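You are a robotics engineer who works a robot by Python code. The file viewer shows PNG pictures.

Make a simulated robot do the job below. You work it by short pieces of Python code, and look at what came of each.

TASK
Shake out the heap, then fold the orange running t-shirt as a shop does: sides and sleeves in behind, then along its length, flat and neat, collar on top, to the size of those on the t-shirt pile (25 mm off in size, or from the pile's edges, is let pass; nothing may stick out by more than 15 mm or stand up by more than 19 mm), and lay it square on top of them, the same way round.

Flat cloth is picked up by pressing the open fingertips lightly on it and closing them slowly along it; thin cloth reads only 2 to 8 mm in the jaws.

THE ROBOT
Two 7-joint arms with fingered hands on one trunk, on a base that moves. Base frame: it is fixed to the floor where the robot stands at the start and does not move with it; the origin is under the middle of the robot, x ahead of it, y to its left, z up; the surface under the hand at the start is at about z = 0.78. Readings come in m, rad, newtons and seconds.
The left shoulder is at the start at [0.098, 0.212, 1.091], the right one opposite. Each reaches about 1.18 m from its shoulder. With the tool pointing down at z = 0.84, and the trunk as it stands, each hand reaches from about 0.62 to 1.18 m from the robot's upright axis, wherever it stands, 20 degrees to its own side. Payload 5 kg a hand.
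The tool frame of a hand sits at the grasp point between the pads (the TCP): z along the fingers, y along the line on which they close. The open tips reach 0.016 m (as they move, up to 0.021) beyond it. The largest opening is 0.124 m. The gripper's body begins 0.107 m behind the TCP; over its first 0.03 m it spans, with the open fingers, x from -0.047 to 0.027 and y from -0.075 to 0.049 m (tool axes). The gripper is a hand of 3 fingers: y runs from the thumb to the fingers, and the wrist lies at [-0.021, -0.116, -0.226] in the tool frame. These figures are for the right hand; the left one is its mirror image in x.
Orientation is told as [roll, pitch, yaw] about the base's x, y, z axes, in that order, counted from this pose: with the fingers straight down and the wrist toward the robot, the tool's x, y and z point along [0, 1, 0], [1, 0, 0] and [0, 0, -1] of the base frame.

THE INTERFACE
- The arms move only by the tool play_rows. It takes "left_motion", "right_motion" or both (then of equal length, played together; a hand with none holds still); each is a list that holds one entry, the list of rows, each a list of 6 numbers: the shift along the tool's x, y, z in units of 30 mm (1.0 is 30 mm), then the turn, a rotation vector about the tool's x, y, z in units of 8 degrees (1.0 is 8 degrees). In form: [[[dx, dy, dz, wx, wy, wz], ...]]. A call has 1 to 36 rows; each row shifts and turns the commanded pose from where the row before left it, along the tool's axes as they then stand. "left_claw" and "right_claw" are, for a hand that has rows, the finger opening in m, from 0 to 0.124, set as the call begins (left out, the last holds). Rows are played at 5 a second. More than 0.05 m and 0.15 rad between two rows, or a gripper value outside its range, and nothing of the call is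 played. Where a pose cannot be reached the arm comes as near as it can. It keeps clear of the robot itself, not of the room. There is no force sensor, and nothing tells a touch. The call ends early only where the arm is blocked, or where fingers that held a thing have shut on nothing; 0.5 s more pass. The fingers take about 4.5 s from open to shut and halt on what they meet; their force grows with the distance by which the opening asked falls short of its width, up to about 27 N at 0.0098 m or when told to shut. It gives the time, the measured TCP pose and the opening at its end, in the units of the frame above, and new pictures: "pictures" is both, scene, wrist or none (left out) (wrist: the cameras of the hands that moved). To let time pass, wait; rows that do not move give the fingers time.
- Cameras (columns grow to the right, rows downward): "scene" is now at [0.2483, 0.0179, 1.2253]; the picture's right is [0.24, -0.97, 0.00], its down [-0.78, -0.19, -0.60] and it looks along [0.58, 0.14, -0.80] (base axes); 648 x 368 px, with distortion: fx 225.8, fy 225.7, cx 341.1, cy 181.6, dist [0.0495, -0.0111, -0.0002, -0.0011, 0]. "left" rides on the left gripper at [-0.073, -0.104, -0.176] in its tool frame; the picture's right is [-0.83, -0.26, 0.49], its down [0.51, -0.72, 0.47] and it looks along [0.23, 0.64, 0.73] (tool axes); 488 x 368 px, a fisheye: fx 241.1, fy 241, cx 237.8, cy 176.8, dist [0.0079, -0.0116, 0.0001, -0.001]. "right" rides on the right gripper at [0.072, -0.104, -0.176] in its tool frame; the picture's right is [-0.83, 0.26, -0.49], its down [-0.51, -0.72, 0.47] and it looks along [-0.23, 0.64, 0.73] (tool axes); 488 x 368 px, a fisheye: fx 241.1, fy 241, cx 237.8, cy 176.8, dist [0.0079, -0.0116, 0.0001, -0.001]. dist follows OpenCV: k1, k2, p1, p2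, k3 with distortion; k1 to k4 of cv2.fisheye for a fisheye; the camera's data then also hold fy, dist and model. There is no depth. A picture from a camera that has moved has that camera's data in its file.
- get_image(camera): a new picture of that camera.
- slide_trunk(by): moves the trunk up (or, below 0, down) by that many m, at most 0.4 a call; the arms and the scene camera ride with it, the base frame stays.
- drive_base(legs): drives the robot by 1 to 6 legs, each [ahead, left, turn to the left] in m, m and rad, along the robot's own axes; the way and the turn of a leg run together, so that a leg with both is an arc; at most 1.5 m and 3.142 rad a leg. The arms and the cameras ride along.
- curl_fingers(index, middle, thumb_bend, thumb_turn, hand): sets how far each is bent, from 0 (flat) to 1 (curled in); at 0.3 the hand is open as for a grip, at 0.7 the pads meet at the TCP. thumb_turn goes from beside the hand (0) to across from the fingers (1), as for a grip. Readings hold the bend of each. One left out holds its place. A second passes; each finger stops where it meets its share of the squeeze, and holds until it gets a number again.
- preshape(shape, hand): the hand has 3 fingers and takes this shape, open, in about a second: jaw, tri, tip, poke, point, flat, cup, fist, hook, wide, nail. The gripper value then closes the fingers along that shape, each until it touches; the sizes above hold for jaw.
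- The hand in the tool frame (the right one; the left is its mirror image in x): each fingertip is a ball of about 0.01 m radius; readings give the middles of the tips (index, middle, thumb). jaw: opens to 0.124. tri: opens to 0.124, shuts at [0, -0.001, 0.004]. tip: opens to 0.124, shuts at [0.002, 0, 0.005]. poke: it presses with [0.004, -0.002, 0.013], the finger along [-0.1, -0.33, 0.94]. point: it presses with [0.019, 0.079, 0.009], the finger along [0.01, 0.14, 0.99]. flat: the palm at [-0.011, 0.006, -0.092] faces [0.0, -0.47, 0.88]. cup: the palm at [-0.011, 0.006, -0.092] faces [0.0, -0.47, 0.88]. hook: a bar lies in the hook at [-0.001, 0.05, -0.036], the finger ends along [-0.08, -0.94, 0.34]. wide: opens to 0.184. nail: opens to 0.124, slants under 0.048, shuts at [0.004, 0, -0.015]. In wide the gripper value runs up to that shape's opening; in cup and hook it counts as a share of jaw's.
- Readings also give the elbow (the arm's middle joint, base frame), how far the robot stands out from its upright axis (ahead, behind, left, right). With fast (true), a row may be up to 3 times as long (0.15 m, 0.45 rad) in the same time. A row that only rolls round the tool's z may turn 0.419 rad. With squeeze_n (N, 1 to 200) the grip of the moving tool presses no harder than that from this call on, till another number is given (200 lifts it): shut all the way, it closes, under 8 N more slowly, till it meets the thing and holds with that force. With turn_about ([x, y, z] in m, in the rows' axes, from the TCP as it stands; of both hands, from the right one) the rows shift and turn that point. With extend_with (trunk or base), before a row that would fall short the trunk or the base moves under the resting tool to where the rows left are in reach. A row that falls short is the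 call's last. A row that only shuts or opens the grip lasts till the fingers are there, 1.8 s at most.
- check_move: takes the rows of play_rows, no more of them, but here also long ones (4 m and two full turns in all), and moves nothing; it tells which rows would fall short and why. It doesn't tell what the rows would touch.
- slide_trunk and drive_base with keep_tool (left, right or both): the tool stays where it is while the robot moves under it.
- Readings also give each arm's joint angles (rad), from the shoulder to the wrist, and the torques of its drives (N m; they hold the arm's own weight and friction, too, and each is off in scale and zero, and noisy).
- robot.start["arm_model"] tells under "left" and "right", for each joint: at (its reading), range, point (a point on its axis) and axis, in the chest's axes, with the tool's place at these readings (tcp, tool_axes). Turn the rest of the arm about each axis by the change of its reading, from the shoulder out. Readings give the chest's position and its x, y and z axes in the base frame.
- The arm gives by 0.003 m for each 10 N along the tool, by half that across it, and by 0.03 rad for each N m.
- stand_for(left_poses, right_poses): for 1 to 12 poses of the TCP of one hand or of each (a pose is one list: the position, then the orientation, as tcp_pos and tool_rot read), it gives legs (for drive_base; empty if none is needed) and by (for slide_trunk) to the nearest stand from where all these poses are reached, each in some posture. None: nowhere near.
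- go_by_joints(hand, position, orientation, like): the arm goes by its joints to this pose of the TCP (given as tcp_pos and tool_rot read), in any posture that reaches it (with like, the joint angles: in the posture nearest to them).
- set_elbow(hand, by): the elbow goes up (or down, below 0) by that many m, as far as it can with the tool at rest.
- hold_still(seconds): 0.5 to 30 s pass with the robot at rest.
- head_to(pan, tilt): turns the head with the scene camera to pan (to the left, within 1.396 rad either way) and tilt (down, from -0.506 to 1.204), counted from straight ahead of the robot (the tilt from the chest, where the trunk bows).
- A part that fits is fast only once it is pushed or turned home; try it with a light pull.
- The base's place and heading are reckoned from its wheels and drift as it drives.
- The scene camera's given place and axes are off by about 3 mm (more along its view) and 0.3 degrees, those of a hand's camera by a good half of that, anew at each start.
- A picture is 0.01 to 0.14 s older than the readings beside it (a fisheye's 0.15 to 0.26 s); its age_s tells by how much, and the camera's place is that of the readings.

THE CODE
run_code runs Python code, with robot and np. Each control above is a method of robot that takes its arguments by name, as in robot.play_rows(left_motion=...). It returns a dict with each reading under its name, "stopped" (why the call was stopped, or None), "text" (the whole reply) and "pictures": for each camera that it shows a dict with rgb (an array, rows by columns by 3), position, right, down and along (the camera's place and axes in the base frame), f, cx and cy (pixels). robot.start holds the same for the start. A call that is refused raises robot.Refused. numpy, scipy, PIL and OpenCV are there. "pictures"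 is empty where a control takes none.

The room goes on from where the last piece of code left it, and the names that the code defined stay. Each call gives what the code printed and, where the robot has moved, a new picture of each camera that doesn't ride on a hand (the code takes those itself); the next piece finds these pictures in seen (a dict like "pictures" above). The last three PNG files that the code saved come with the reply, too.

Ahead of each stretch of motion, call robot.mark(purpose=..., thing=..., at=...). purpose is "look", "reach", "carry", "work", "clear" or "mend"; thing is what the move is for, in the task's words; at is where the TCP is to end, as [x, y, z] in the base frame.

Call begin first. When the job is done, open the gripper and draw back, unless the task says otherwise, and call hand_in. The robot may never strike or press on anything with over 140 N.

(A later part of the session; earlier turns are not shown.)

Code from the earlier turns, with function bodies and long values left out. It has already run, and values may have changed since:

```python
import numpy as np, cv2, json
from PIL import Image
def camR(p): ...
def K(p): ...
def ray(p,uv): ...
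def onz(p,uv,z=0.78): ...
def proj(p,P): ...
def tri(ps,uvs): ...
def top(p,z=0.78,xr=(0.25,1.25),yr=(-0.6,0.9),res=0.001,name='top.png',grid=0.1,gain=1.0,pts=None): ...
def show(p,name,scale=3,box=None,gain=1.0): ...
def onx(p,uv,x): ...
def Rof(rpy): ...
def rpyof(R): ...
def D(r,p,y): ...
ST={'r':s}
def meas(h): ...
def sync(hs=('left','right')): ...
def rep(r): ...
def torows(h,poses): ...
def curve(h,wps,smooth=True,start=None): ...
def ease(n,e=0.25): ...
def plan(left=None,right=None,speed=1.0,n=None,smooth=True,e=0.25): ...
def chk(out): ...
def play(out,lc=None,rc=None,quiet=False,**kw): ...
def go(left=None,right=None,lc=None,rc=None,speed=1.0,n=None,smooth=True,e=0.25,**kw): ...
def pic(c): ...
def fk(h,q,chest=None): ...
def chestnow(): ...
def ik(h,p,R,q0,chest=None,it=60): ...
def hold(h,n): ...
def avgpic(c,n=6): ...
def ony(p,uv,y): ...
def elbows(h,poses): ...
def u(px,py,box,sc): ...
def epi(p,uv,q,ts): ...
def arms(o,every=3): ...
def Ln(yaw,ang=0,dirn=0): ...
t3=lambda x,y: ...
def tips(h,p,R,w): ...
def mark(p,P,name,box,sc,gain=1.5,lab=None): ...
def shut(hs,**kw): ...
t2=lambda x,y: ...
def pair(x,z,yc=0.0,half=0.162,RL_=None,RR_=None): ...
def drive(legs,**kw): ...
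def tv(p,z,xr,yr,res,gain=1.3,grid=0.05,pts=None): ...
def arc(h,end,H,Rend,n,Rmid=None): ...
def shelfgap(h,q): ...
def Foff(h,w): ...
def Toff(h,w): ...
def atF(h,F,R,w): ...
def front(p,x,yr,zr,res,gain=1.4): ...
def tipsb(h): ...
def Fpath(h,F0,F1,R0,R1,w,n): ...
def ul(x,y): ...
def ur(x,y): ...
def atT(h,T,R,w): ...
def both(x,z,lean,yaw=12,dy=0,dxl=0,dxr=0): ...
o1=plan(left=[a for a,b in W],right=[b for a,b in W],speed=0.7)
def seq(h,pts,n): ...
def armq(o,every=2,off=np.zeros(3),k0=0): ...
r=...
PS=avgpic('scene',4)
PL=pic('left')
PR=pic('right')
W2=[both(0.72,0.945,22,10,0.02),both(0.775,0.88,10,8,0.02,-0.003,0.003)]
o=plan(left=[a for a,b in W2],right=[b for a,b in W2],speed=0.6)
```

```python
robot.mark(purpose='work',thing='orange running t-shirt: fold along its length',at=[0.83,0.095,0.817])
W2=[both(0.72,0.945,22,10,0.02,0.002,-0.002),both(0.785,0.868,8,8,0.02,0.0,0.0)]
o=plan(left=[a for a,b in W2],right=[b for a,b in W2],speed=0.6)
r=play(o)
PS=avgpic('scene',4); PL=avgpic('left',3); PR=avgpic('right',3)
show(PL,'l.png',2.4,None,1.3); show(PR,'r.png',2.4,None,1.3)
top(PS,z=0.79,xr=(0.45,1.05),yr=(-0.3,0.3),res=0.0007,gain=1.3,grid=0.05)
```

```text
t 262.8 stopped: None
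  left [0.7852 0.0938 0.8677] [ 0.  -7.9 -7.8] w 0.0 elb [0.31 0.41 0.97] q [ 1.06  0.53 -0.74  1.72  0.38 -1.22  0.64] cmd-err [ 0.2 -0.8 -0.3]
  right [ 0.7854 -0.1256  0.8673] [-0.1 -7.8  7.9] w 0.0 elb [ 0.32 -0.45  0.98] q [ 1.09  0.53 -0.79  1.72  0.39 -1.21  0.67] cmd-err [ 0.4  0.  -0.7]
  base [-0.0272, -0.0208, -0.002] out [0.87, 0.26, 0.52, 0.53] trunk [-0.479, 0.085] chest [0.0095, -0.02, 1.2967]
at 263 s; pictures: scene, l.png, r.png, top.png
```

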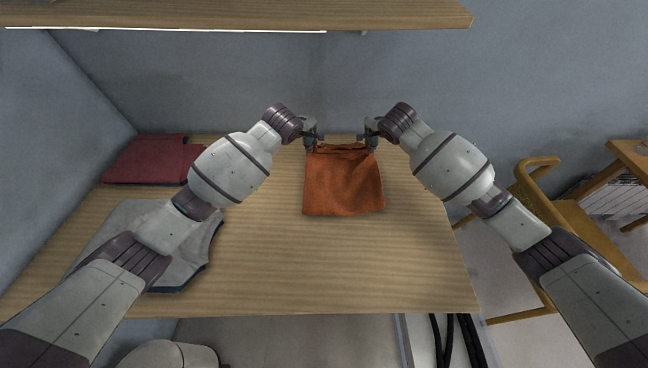

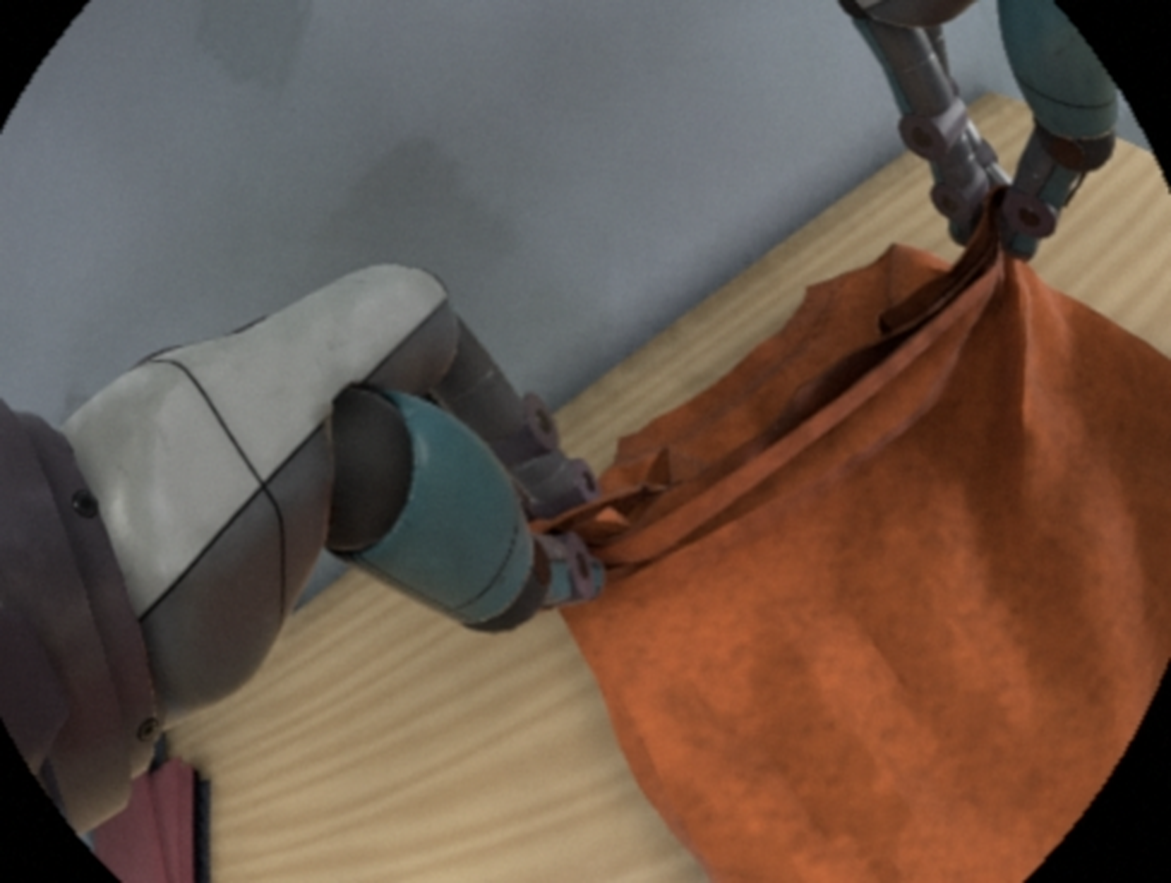

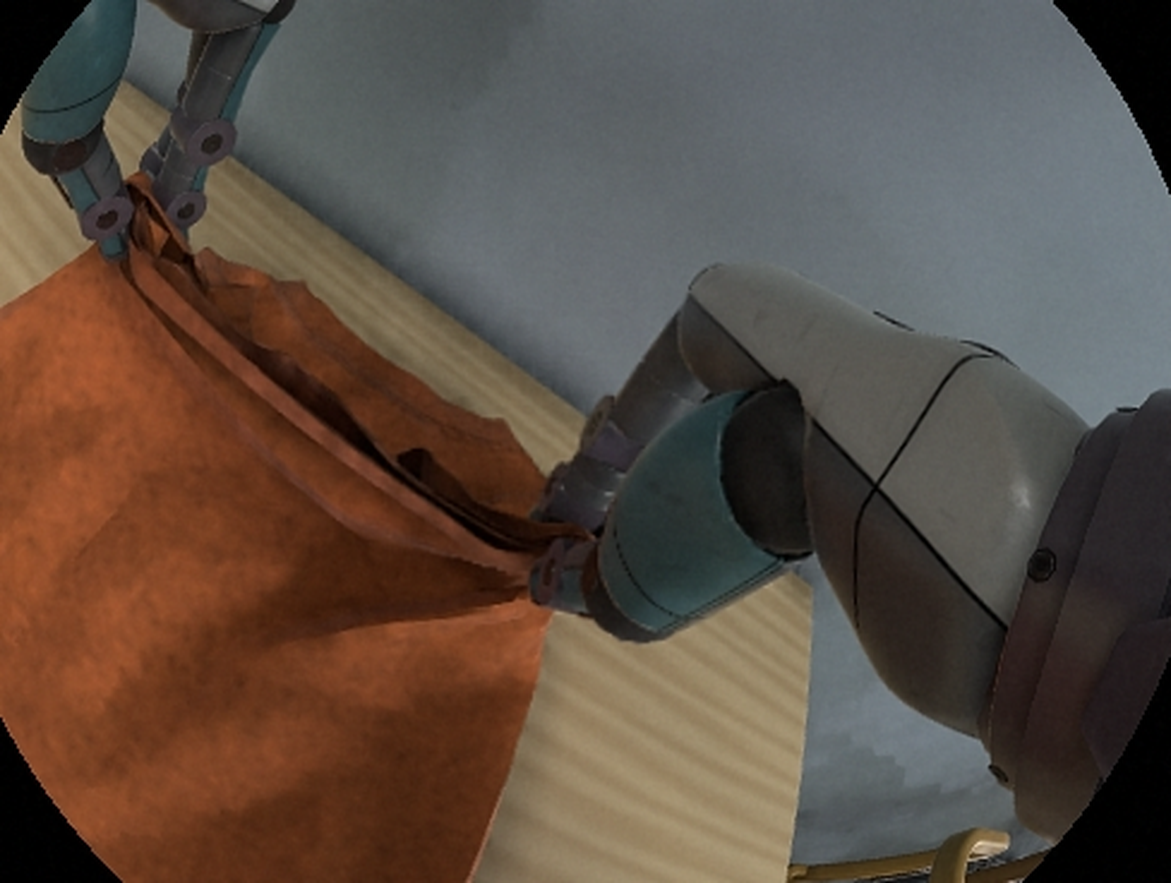

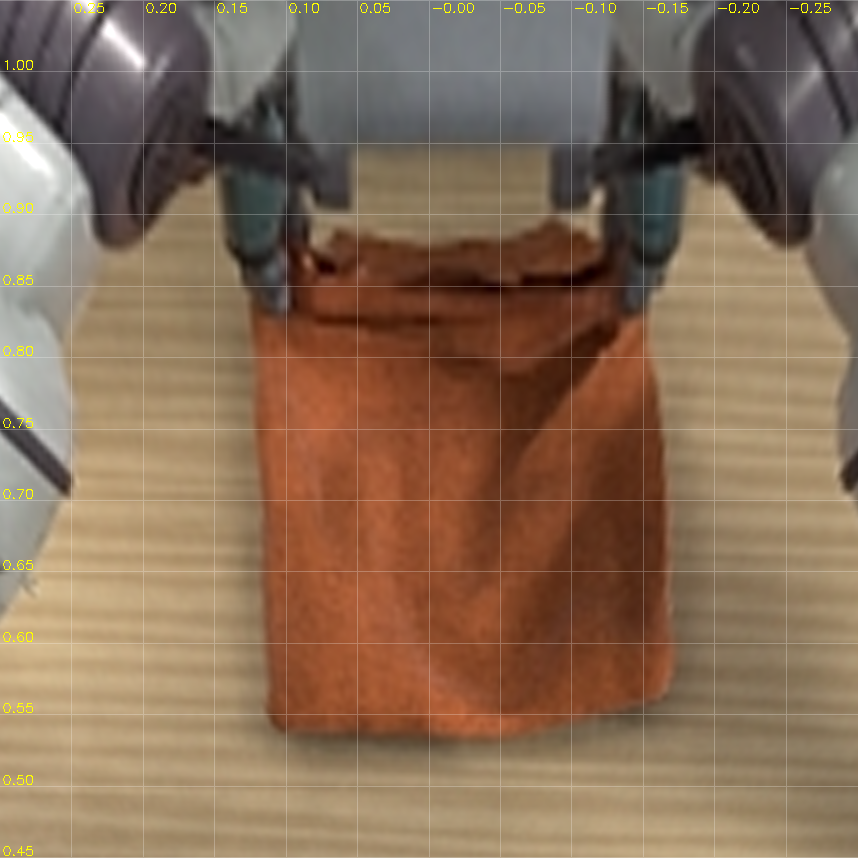

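```python
s=lambda x,y:(x/2.4,y/2.4)
print('L tip',tri([PL,PR],[s(620,438),s(303,282)]))
print('R tip',tri([PL,PR],[s(808,287),s(505,420)]))
for z in (0.785,0.79):
    print(z,'R corner',onz(PL,[s(893,244)],z).round(3),'L corner',onz(PR,[s(207,247)],z).round(3))
a=tv(PL,0.787,(0.72,0.96),(-0.22,0.18),0.0005,1.4,0.02); b=tv(PR,0.787,(0.72,0.96),(-0.22,0.18),0.0005,1.6,0.02)
Image.fromarray(np.vstack([a,b])).save('top.png')
```

```text
L tip (array([0.8892, 0.0646, 0.7954]), [0.0017750415095498277, 0.0017750415095496039])
R tip (array([ 0.9024, -0.0836,  0.7909]), [0.0009634884981661298, 0.0009634884981662134])
0.785 R corner [[ 0.894 -0.15   0.785]] L corner [[0.869 0.132 0.785]]
0.79 R corner [[ 0.889 -0.146  0.79 ]] L corner [[0.865 0.128 0.79 ]]
at 263 s; pictures: top.png
```

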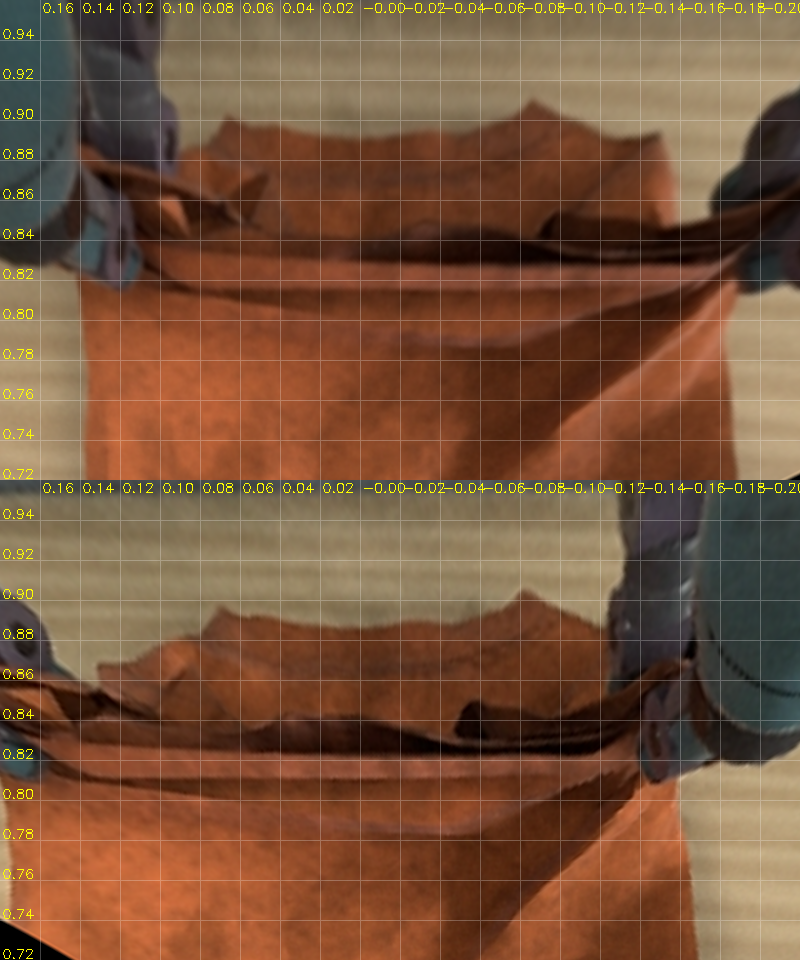

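```python
robot.mark(purpose='work',thing='orange running t-shirt: fold along its length',at=[0.824,0.097,0.814])
RLp=Ln(-4,-3,0); RRp=Ln(4,-3,0)
o=plan(left=[(np.array([0.812,0.096,0.838]),Ln(-6,2,0)),(np.array([0.824,0.097,0.815]),RLp)],right=[(np.array([0.822,-0.127,0.838]),Ln(6,2,0)),(np.array([0.839,-0.128,0.812]),RRp)],n=6)
c=chk(o)
r=play(o)
PS=avgpic('scene',4); PL=avgpic('left',3); PR=avgpic('right',3)
show(PL,'l.png',2.4,None,1.3); show(PR,'r.png',2.4,None,1.5)
top(PS,z=0.79,xr=(0.45,1.05),yr=(-0.3,0.3),res=0.0007,gain=1.3,grid=0.05)
```

```text
CHECK 6 rows: every row is in reach
left fingertips at the last pose, as now bent (base frame): [[0.829, 0.086, 0.808], [0.828, 0.112, 0.81], [0.812, 0.099, 0.811]]
right fingertips at the last pose, as now bent (base frame): [[0.843, -0.119, 0.805], [0.841, -0.143, 0.808], [0.825, -0.13, 0.808]]
t 264.7 stopped: None
  left [0.8237 0.0961 0.8151] [-0.5  3.  -4. ] w 0.0 elb [0.35 0.36 0.98] q [ 1.15  0.42 -0.77  1.44  0.48 -1.26  0.58] cmd-err [-0.3 -0.9  0.1]
  right [ 0.8391 -0.1282  0.8125] [0.4 2.9 3.8] w 0.0 elb [ 0.37 -0.4   0.99] q [ 1.18  0.4  -0.8   1.38  0.48 -1.24  0.59] cmd-err [ 0.1 -0.2  0.5]
  base [-0.0272, -0.0208, -0.002] out [0.93, 0.26, 0.48, 0.47] trunk [-0.479, 0.085] chest [0.0087, -0.0199, 1.297]
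at 265 s; pictures: scene, l.png, r.png, top.png
```

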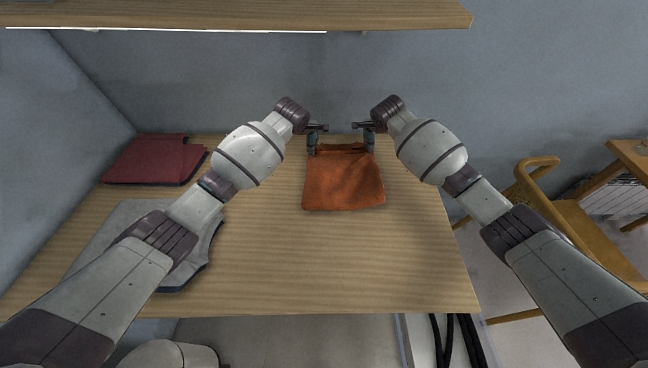

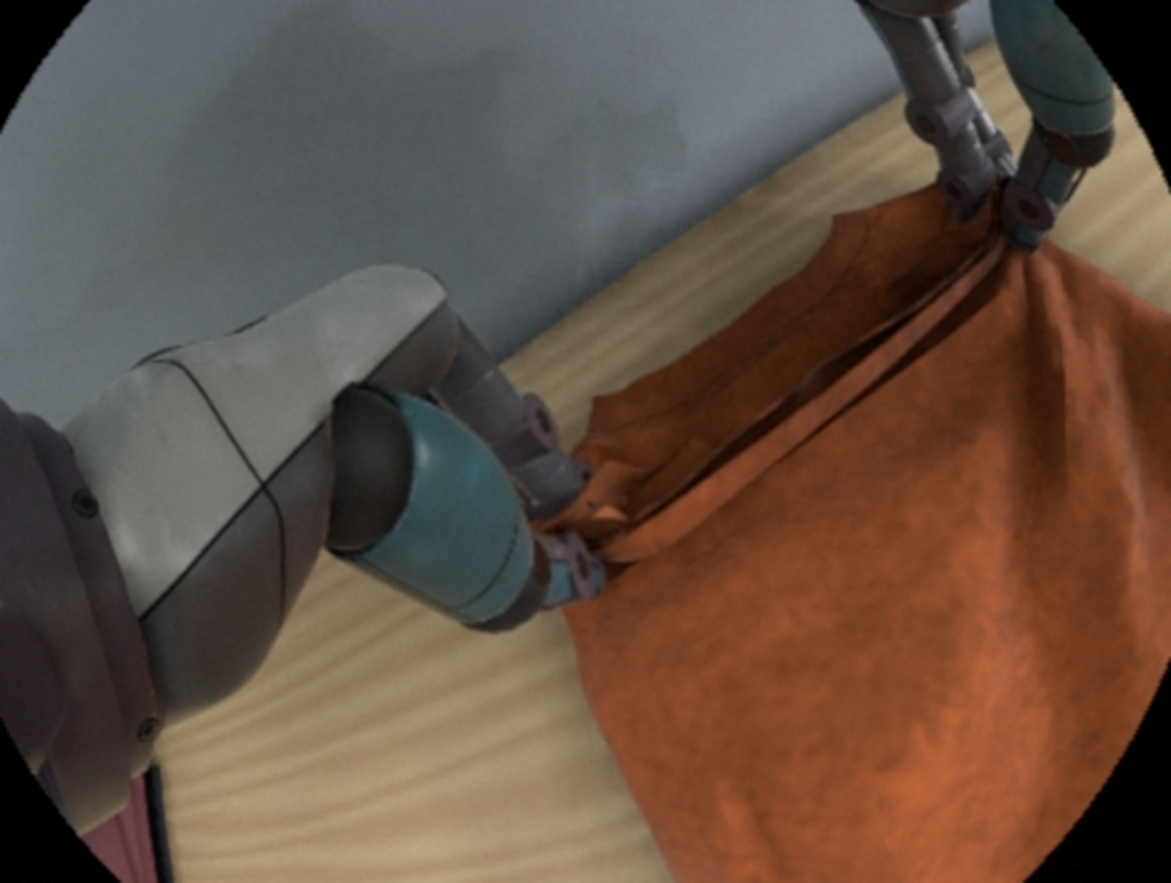

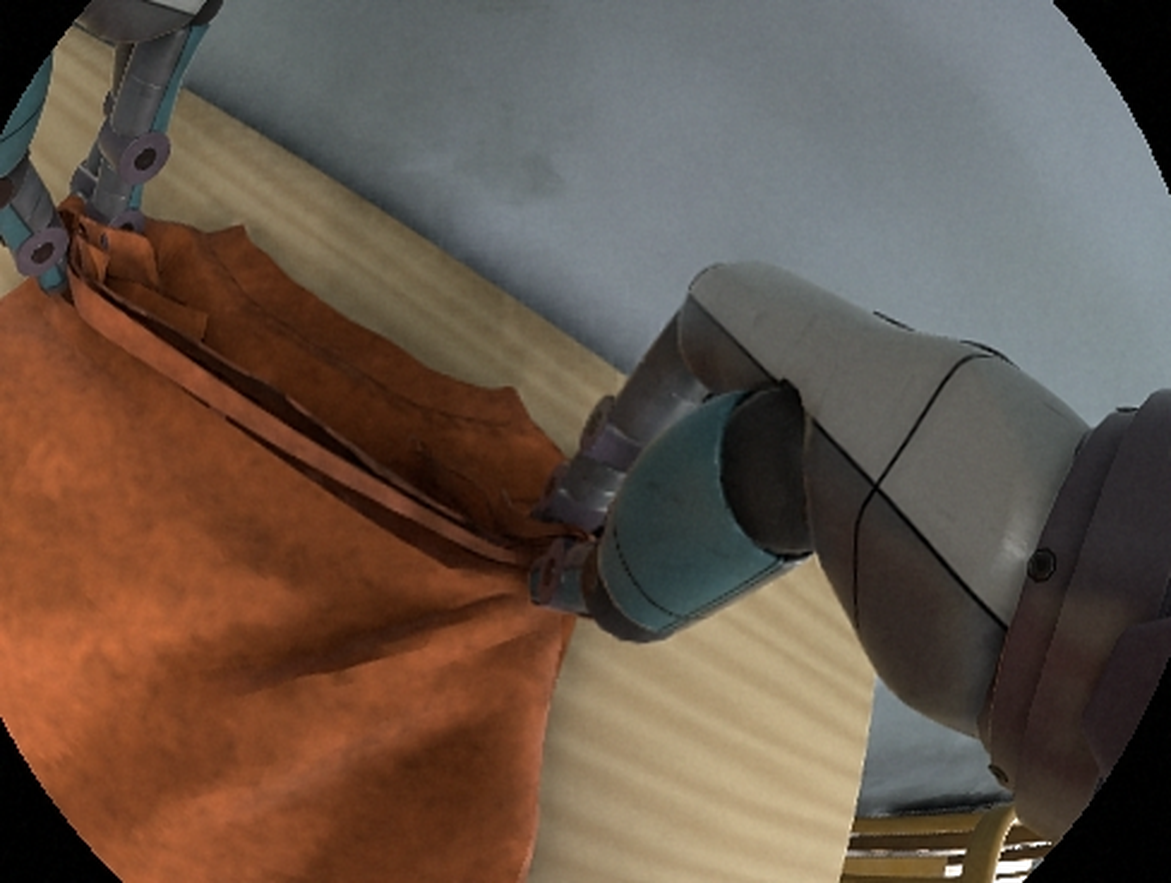

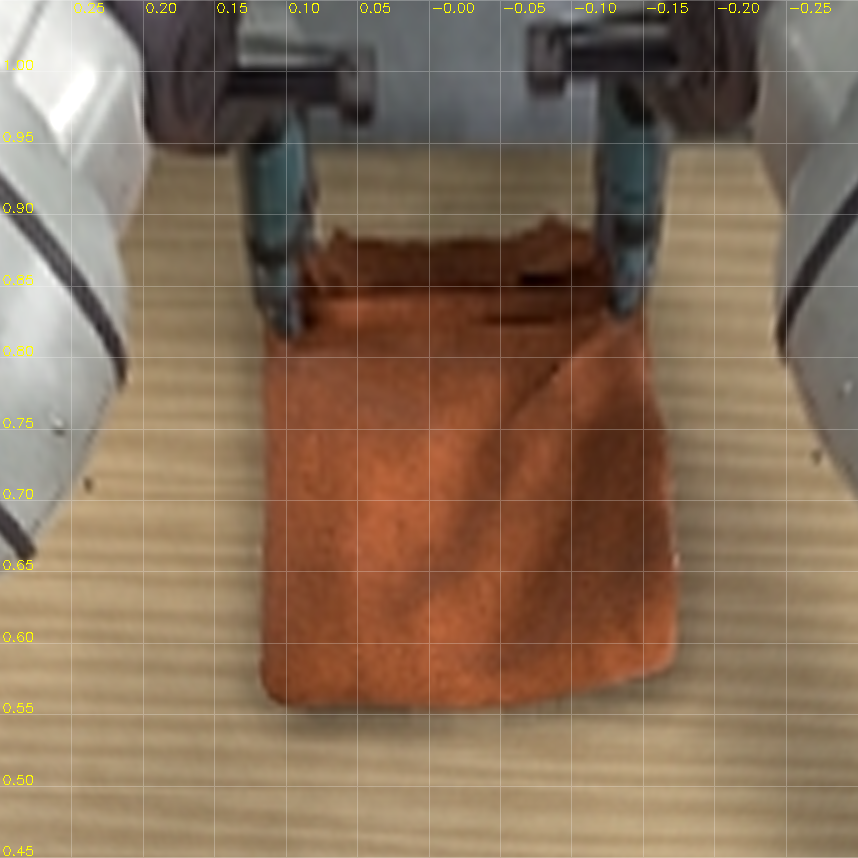

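```python
PS=avgpic('scene',12); show(PS,'s.png',10,(290,135,400,220),1.5)
PR=avgpic('right',6); PL=avgpic('left',6)
a=tv(PL,0.80,(0.52,0.94),(-0.22,0.18),0.0006,1.4,0.02); b=tv(PR,0.80,(0.52,0.94),(-0.22,0.18),0.0006,1.6,0.02)
Image.fromarray(np.hstack([a,b])).save('top.png')
```

```text
at 266 s; pictures: s.png, top.png
```

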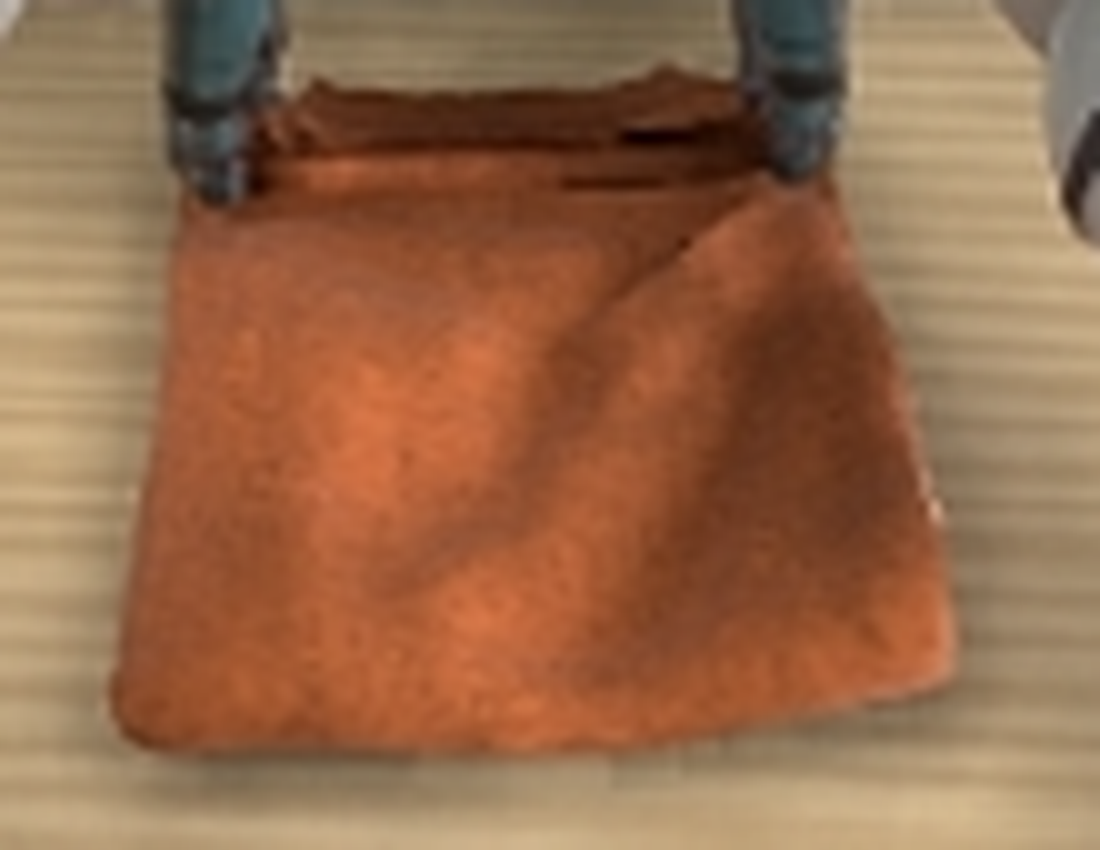

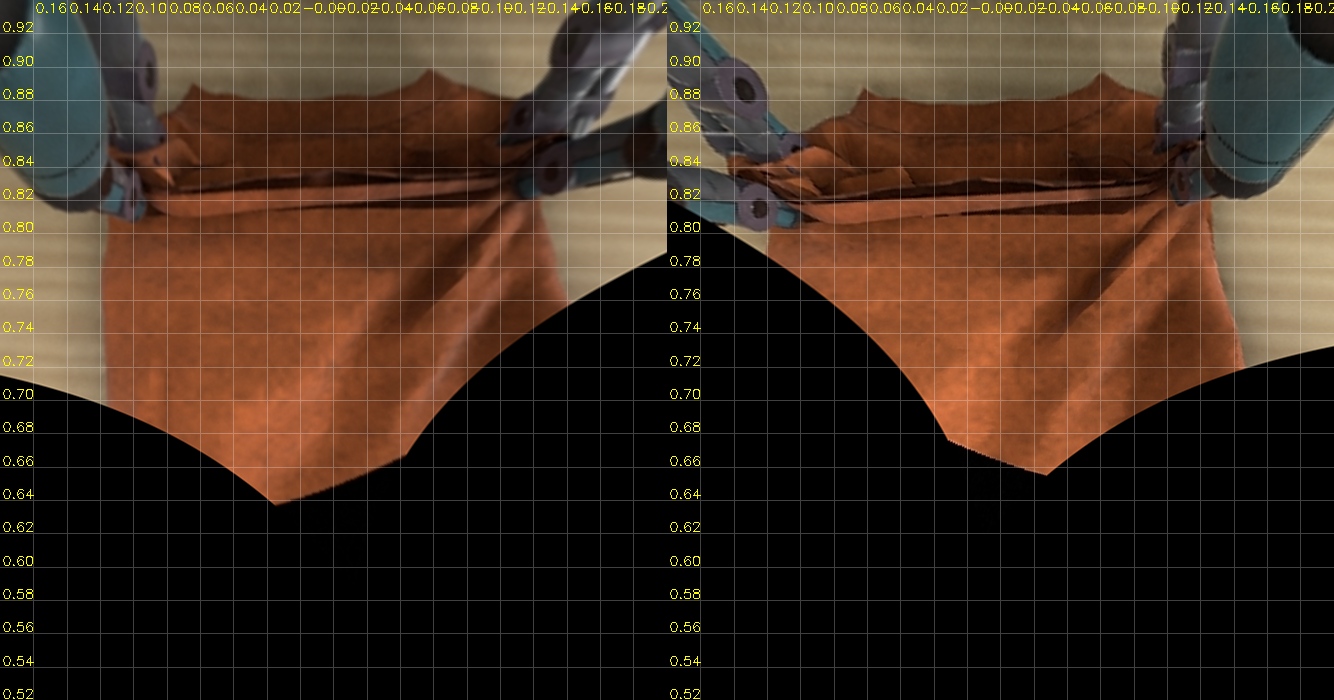

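```python
robot.mark(purpose='work',thing='orange running t-shirt: fold along its length',at=[0.808,0.097,0.814])
RLp=Ln(-3,-4,0); RRp=Ln(3,-4,0)
r=go(left=[(np.array([0.816,0.097,0.821]),None),(np.array([0.807,0.097,0.815]),RLp)],right=[(np.array([0.829,-0.127,0.819]),None),(np.array([0.818,-0.126,0.813]),RRp)],n=4,quiet=True)
robot.mark(purpose='reach',thing='orange running t-shirt: shoulders and hem together',at=[0.849,0.097,0.806])
wl,wr=0.067,0.063; n=11
o={'left':[],'right':[]}
for i in range(1,n+1):
    t=i/n
    o['left'].append(atT('left',[0.796+0.009*t,0.098,0.812+0.008*min(1,2*t)],RLp,wl*t)); o['right'].append(atT('right',[0.807+0.009*t,-0.126+0.002*t,0.810+0.008*min(1,2*t)],RRp,wr*t))
r=play(o,lc=wl,rc=wr)
for h in ('left','right'): print(h,tipsb(h))
PL=avgpic('left',4); PR=avgpic('right',4)
show(PL,'l.png',4,(170,20,488,300),1.3); show(PR,'r.png',4,(0,20,318,300),1.6)
a=tv(PL,0.79,(0.74,0.95),(-0.22,0.18),0.0005,1.4,0.02); b=tv(PR,0.79,(0.74,0.95),(-0.22,0.18),0.0005,1.7,0.02)
Image.fromarray(np.vstack([a,b])).save('top.png')
```

```text
t 270.6 stopped: None
  left [0.8498 0.0947 0.8203] [-0.2  4.  -3.2] w 0.0664 elb [0.37 0.35 1.  ] q [ 1.2   0.39 -0.78  1.35  0.49 -1.26  0.56] cmd-err [ 0.2 -1.  -0.3]
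  right [ 0.859  -0.1217  0.8192] [0.2 3.9 2.9] w 0.0629 elb [ 0.38 -0.38  1.  ] q [ 1.23  0.36 -0.81  1.31  0.49 -1.24  0.58] cmd-err [0.4 0.1 0.5]
  base [-0.0272, -0.0208, -0.002] out [0.98, 0.26, 0.46, 0.46] trunk [-0.479, 0.085] chest [0.0092, -0.0197, 1.2972]
left [[0.8917, 0.0831, 0.8124], [0.8935, 0.1076, 0.8129], [0.8057, 0.0973, 0.8201]]
right [[0.8982, -0.111, 0.8118], [0.9003, -0.1342, 0.8127], [0.8167, -0.124, 0.8196]]
at 271 s; pictures: scene, l.png, r.png, top.png
```

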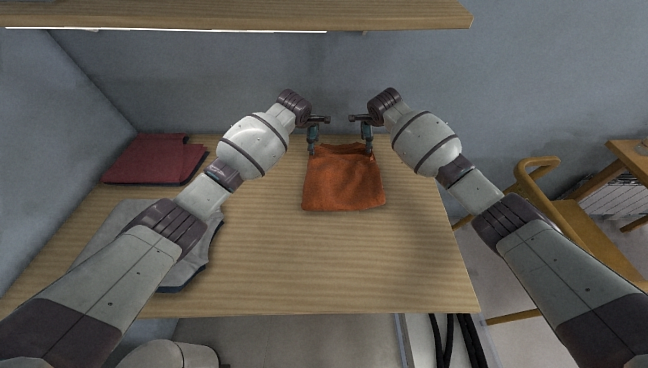

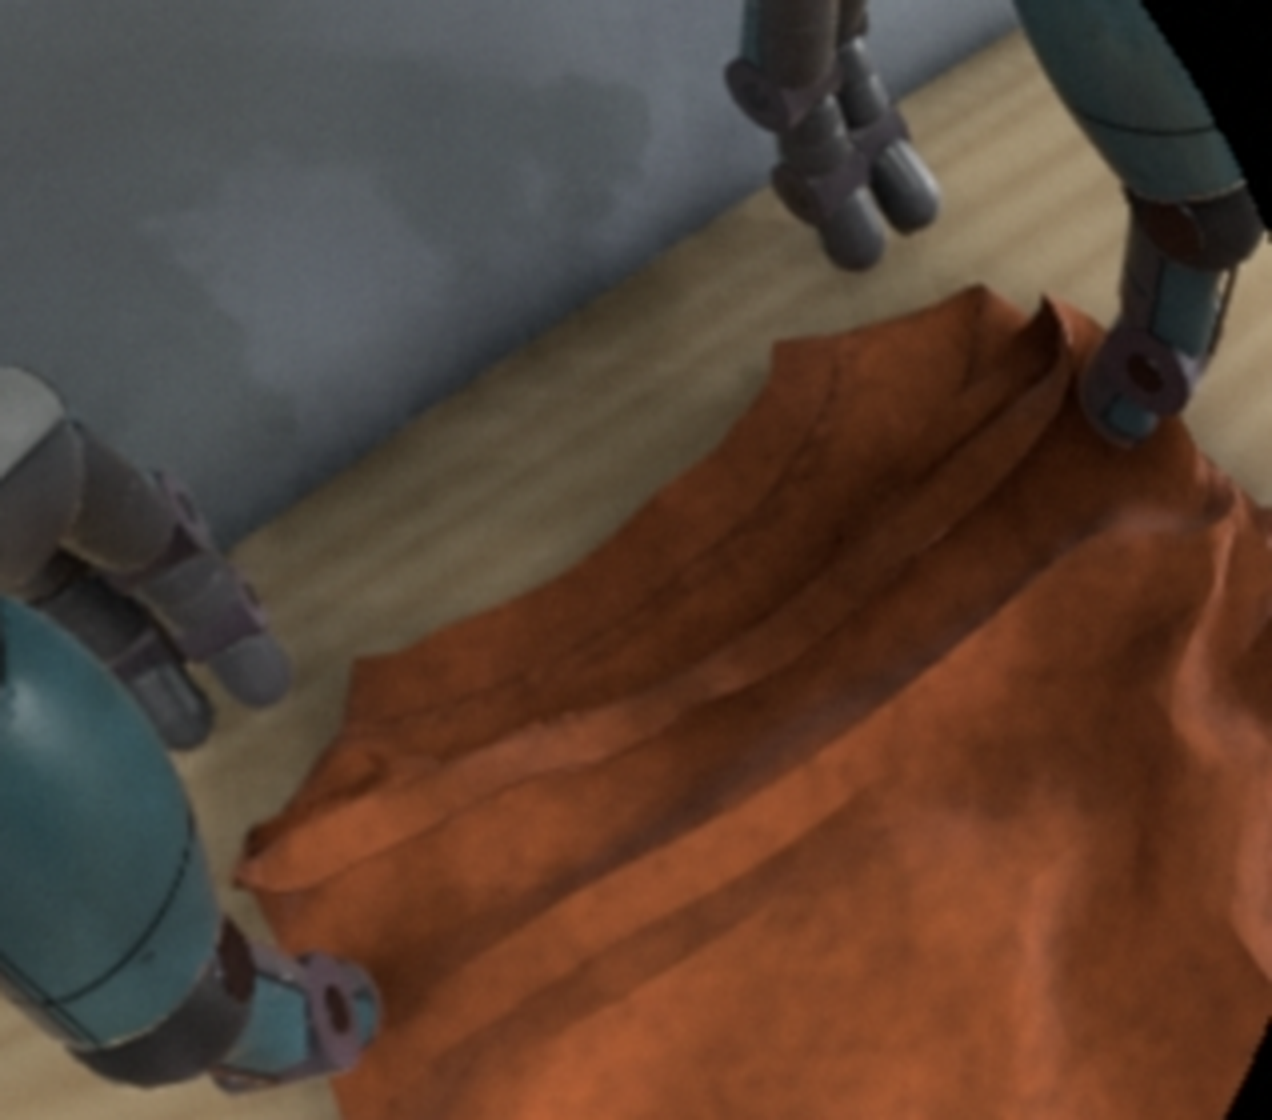

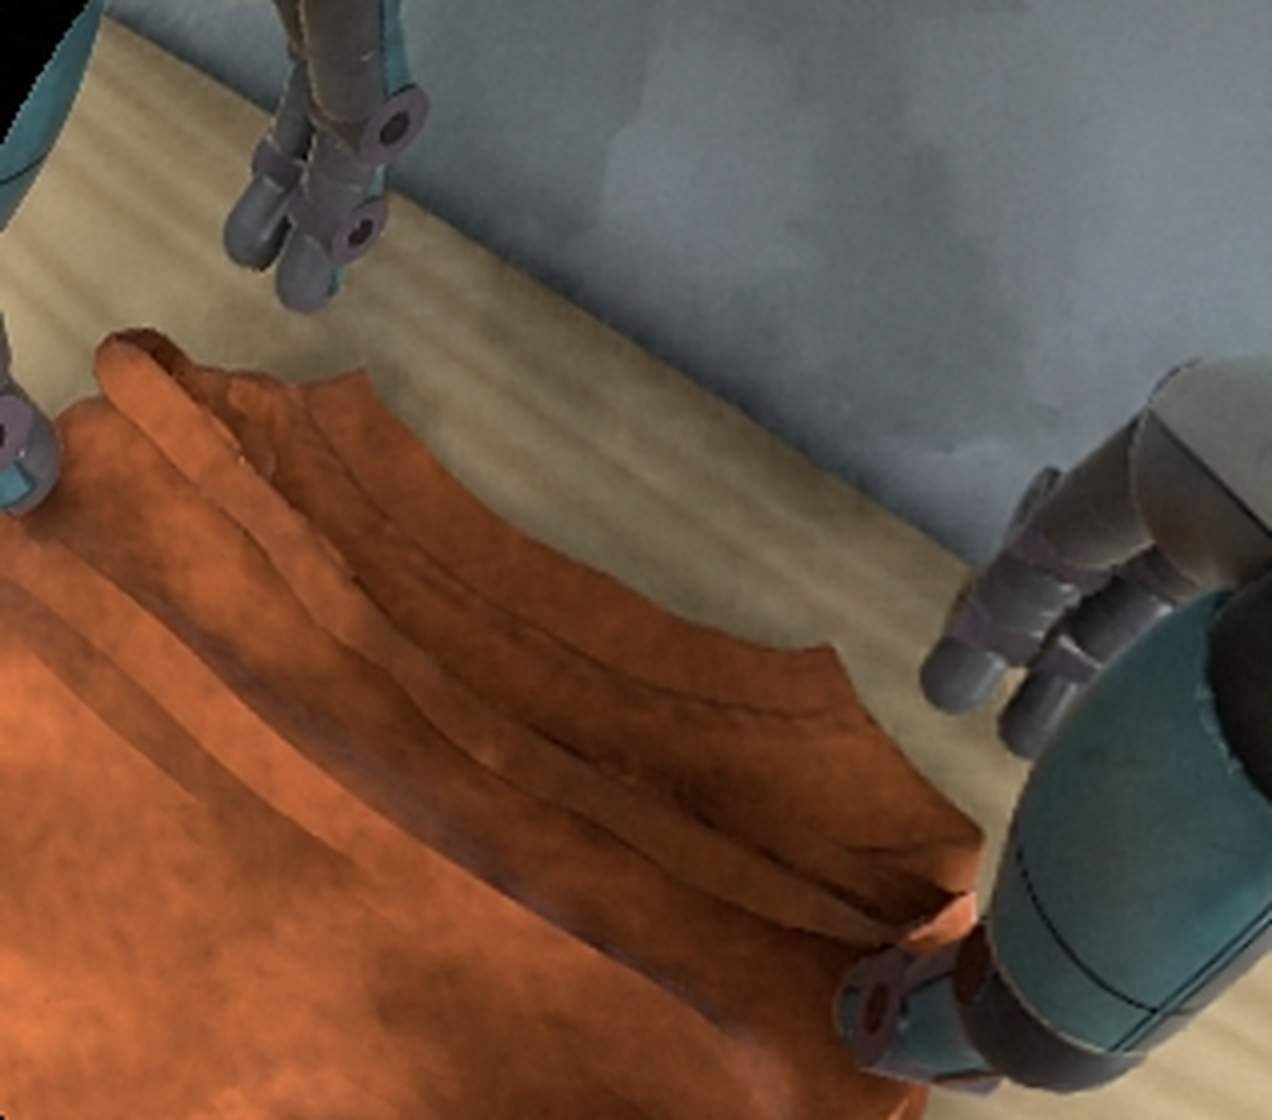

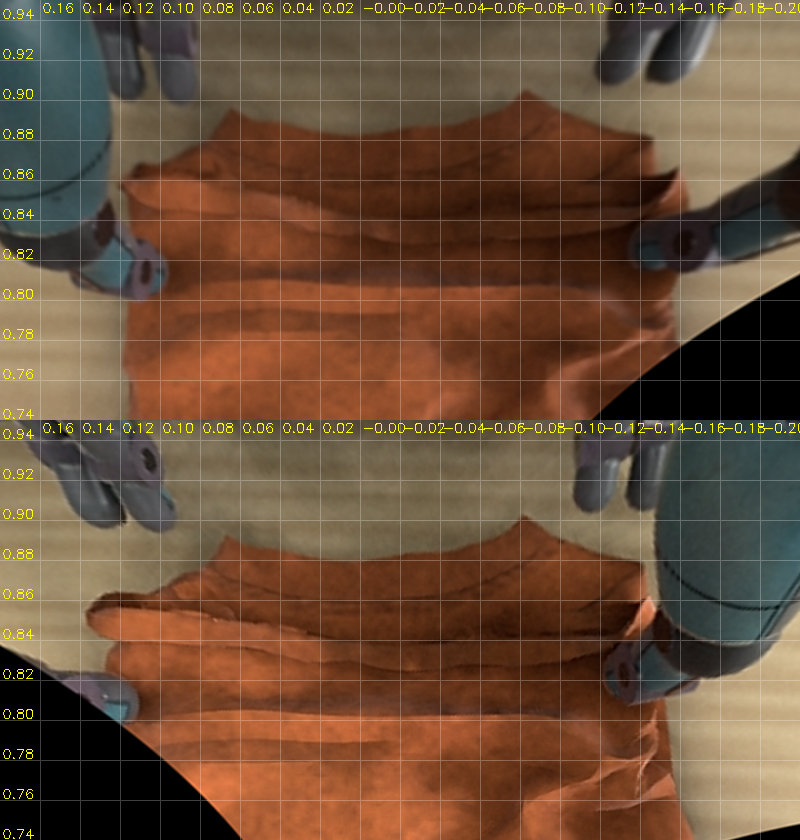

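```python
robot.mark(purpose='reach',thing='orange running t-shirt: shoulders and hem together',at=[0.852,0.095,0.797])
wl,wr=0.051,0.063
RLp=Ln(-2,-4.5,0); RRp=Ln(2,-4,0)
o=plan(left=[atF('left',[0.890,0.094,0.806],RLp,wl),atF('left',[0.889,0.094,0.7895],RLp,wl)],right=[atF('right',[0.898,-0.122,0.805],RRp,wr),atF('right',[0.8975,-0.122,0.788],RRp,wr)],n=7)
r=play(o,lc=wl)
for h in ('left','right'): print(h,tipsb(h),r[h+'_fingertips'])
PL=avgpic('left',4); PR=avgpic('right',4)
show(PL,'l.png',4,(170,20,488,300),1.3); show(PR,'r.png',4,(0,20,318,300),1.6)
```

```text
t 272.5 stopped: None
  left [0.8537 0.0903 0.8018] [-0.5  4.3 -2.2] w 0.0514 elb [0.38 0.34 0.99] q [ 1.2   0.36 -0.78  1.3   0.47 -1.23  0.57] cmd-err [ 0.3 -1.5  4.5]
  right [ 0.8562 -0.1206  0.8007] [0.2 4.1 2.1] w 0.063 elb [ 0.38 -0.37  1.  ] q [ 1.22  0.35 -0.81  1.28  0.47 -1.23  0.59] cmd-err [ 0.3 -0.6  4.8]
  base [-0.0272, -0.0208, -0.002] out [0.97, 0.26, 0.45, 0.45] trunk [-0.479, 0.085] chest [0.0076, -0.0198, 1.2974]
left [[0.8876, 0.0809, 0.7939], [0.889, 0.1049, 0.7944], [0.8166, 0.0921, 0.8006]] [[-0.0081, 0.0347, 0.0054], [0.016, 0.0352, 0.0046], [0.0004, -0.0369, 0.004]]
right [[0.8955, -0.1104, 0.7932], [0.8973, -0.1337, 0.794], [0.8144, -0.1228, 0.8006]] [[0.0087, 0.0401, 0.0047], [-0.0146, 0.041, 0.0037], [-0.0007, -0.0417, 0.0031]]
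at 273 s; pictures: scene, l.png, r.png
```

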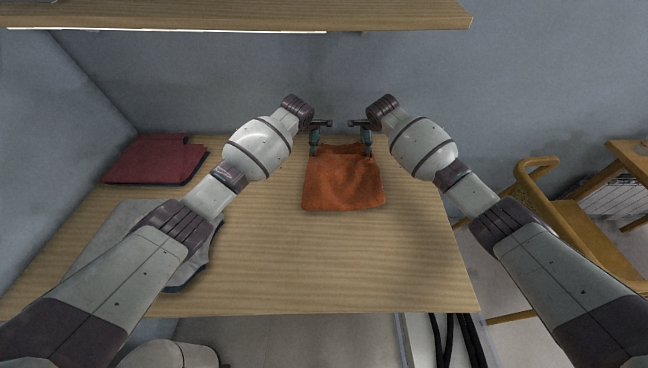

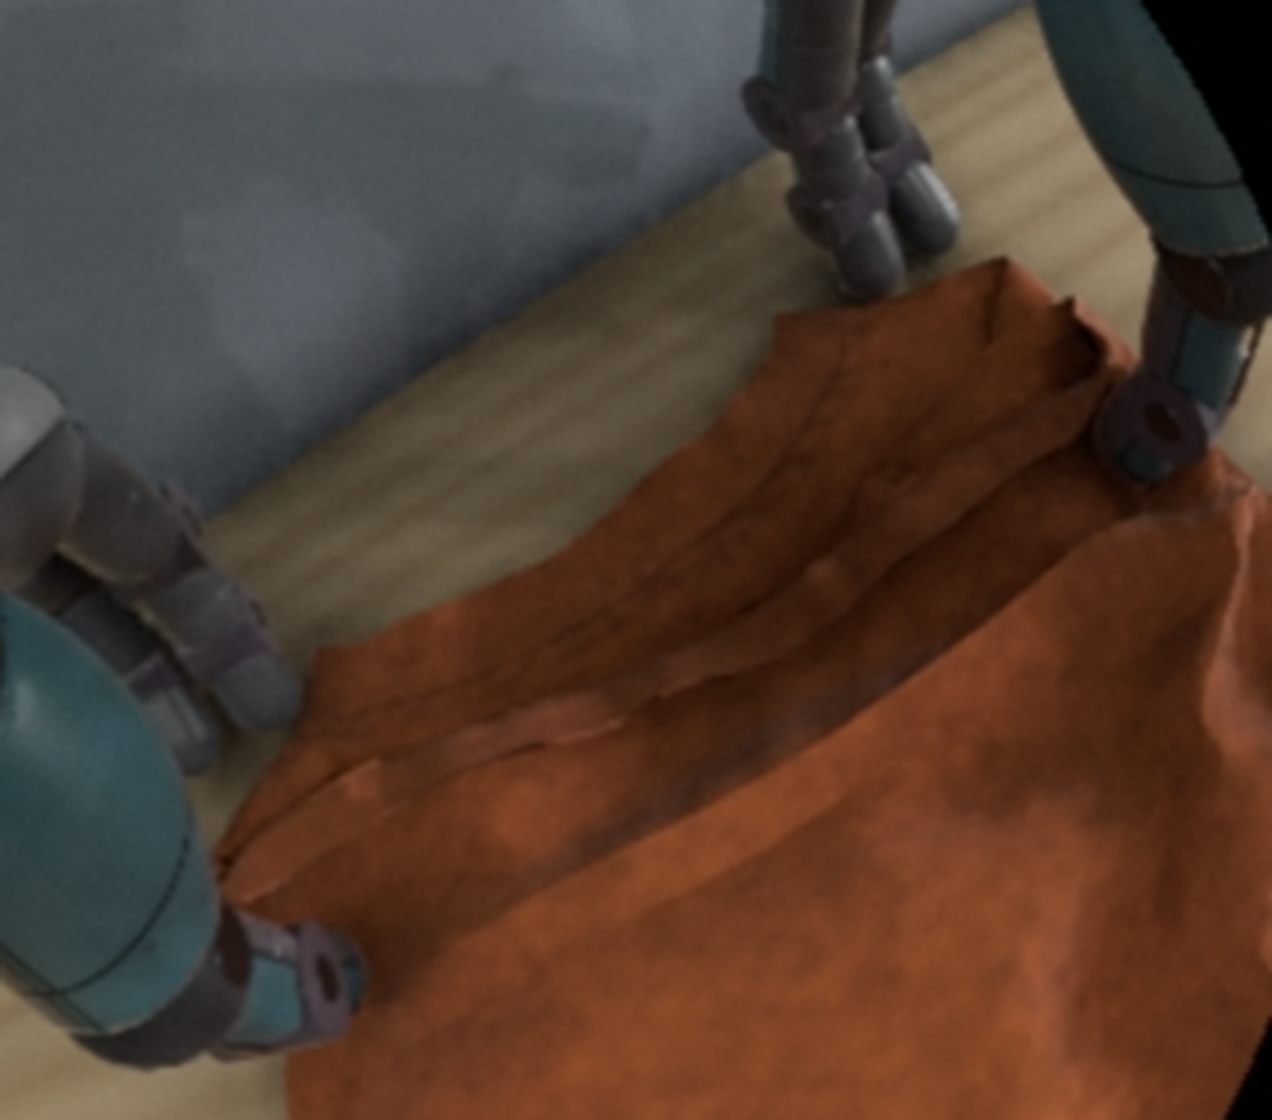

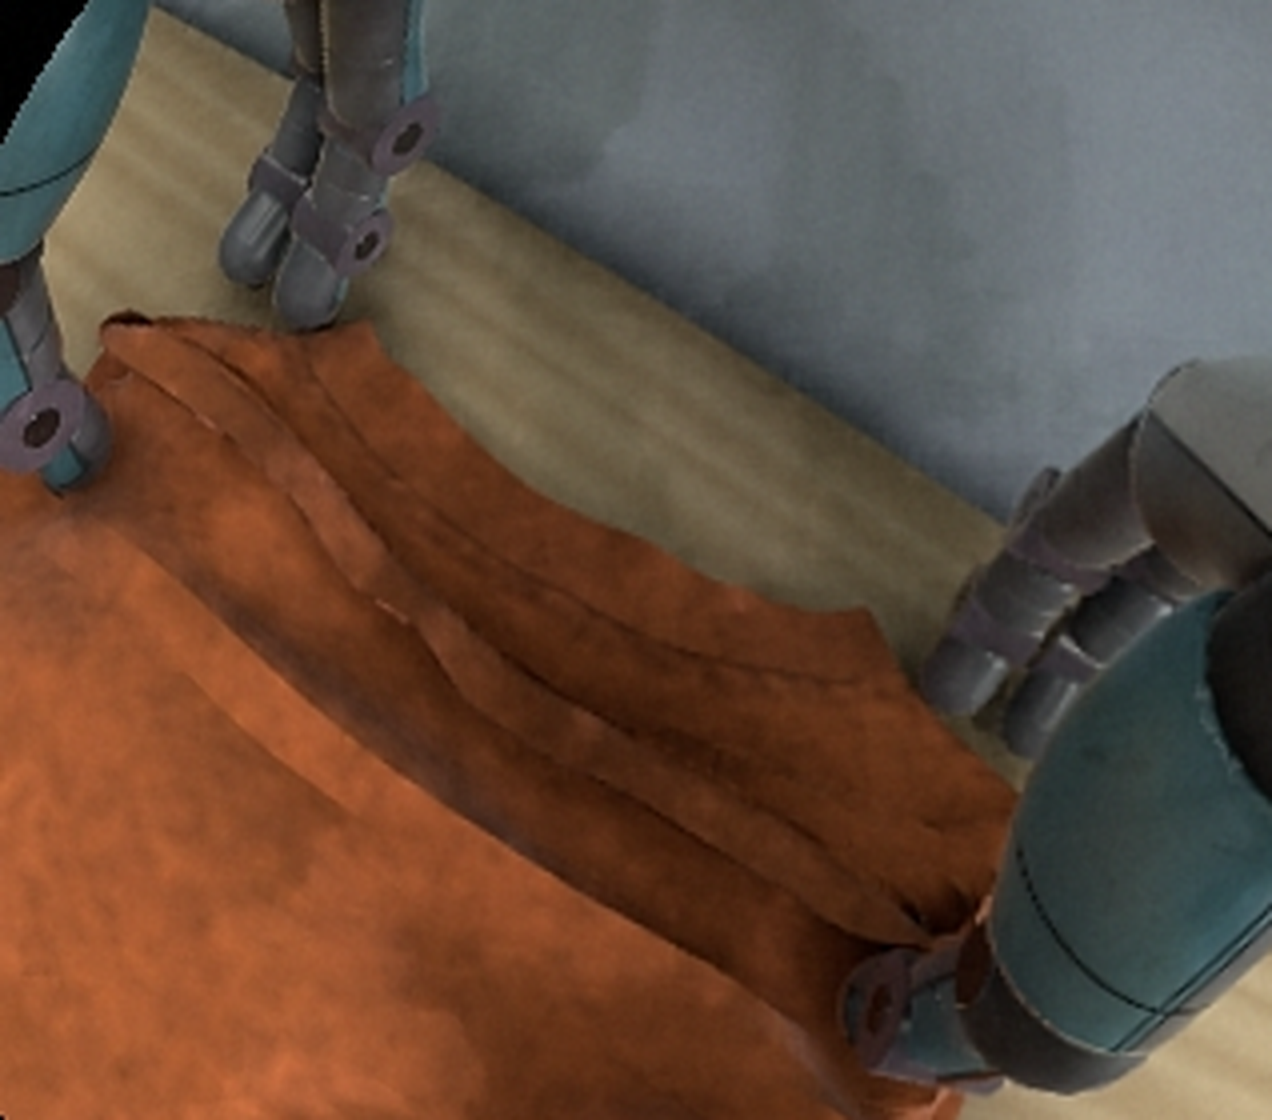

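```python
robot.mark(purpose='reach',thing='orange running t-shirt: pinch shoulders and hem',at=[0.853,0.092,0.797])
RLp=Ln(-2,-2.5,0); RRp=Ln(2,-2.3,0)
a=atF('left',[0.889,0.094,0.7895],RLp,wl); b=atF('right',[0.8975,-0.122,0.788],RRp,wr)
print(a[0],b[0])
r=play({'left':[a],'right':[b]},quiet=True)
r=shut(['left','right']); rep(r)
PL=avgpic('left',4); PR=avgpic('right',4)
show(PL,'l.png',4,(170,20,488,300),1.3); show(PR,'r.png',4,(0,20,318,300),1.6)
```

```text
[0.8532 0.0918 0.7961] [ 0.8556 -0.12    0.7947]
t 276.9 {'left': 0.0, 'right': 0.0021} {'left': [[-0.0065, -0.0014, 0.0044], [0.0148, -0.0019, 0.0027], [-0.0006, -0.0247, 0.003]], 'right': [[0.0093, -0.0045, 0.0025], [-0.0162, -0.0023, 0.0036], [-0.0003, -0.0242, 0.0036]]}
t 276.9 stopped: None
  left [0.8513 0.0899 0.8026] [-0.3  2.9 -2.3] w 0.0 elb [0.37 0.34 0.99] q [ 1.18  0.37 -0.78  1.32  0.45 -1.22  0.58] cmd-err [-1.9 -1.9  6.5]
  right [ 0.855  -0.1196  0.8021] [0.2 2.6 2.2] w 0.0021 elb [ 0.38 -0.38  0.99] q [ 1.2   0.36 -0.81  1.31  0.45 -1.21  0.61] cmd-err [-0.6  0.4  7.4]
  base [-0.0272, -0.0208, -0.002] out [0.94, 0.26, 0.46, 0.45] trunk [-0.479, 0.085] chest [0.0062, -0.0201, 1.297]
at 277 s; pictures: scene, l.png, r.png
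```

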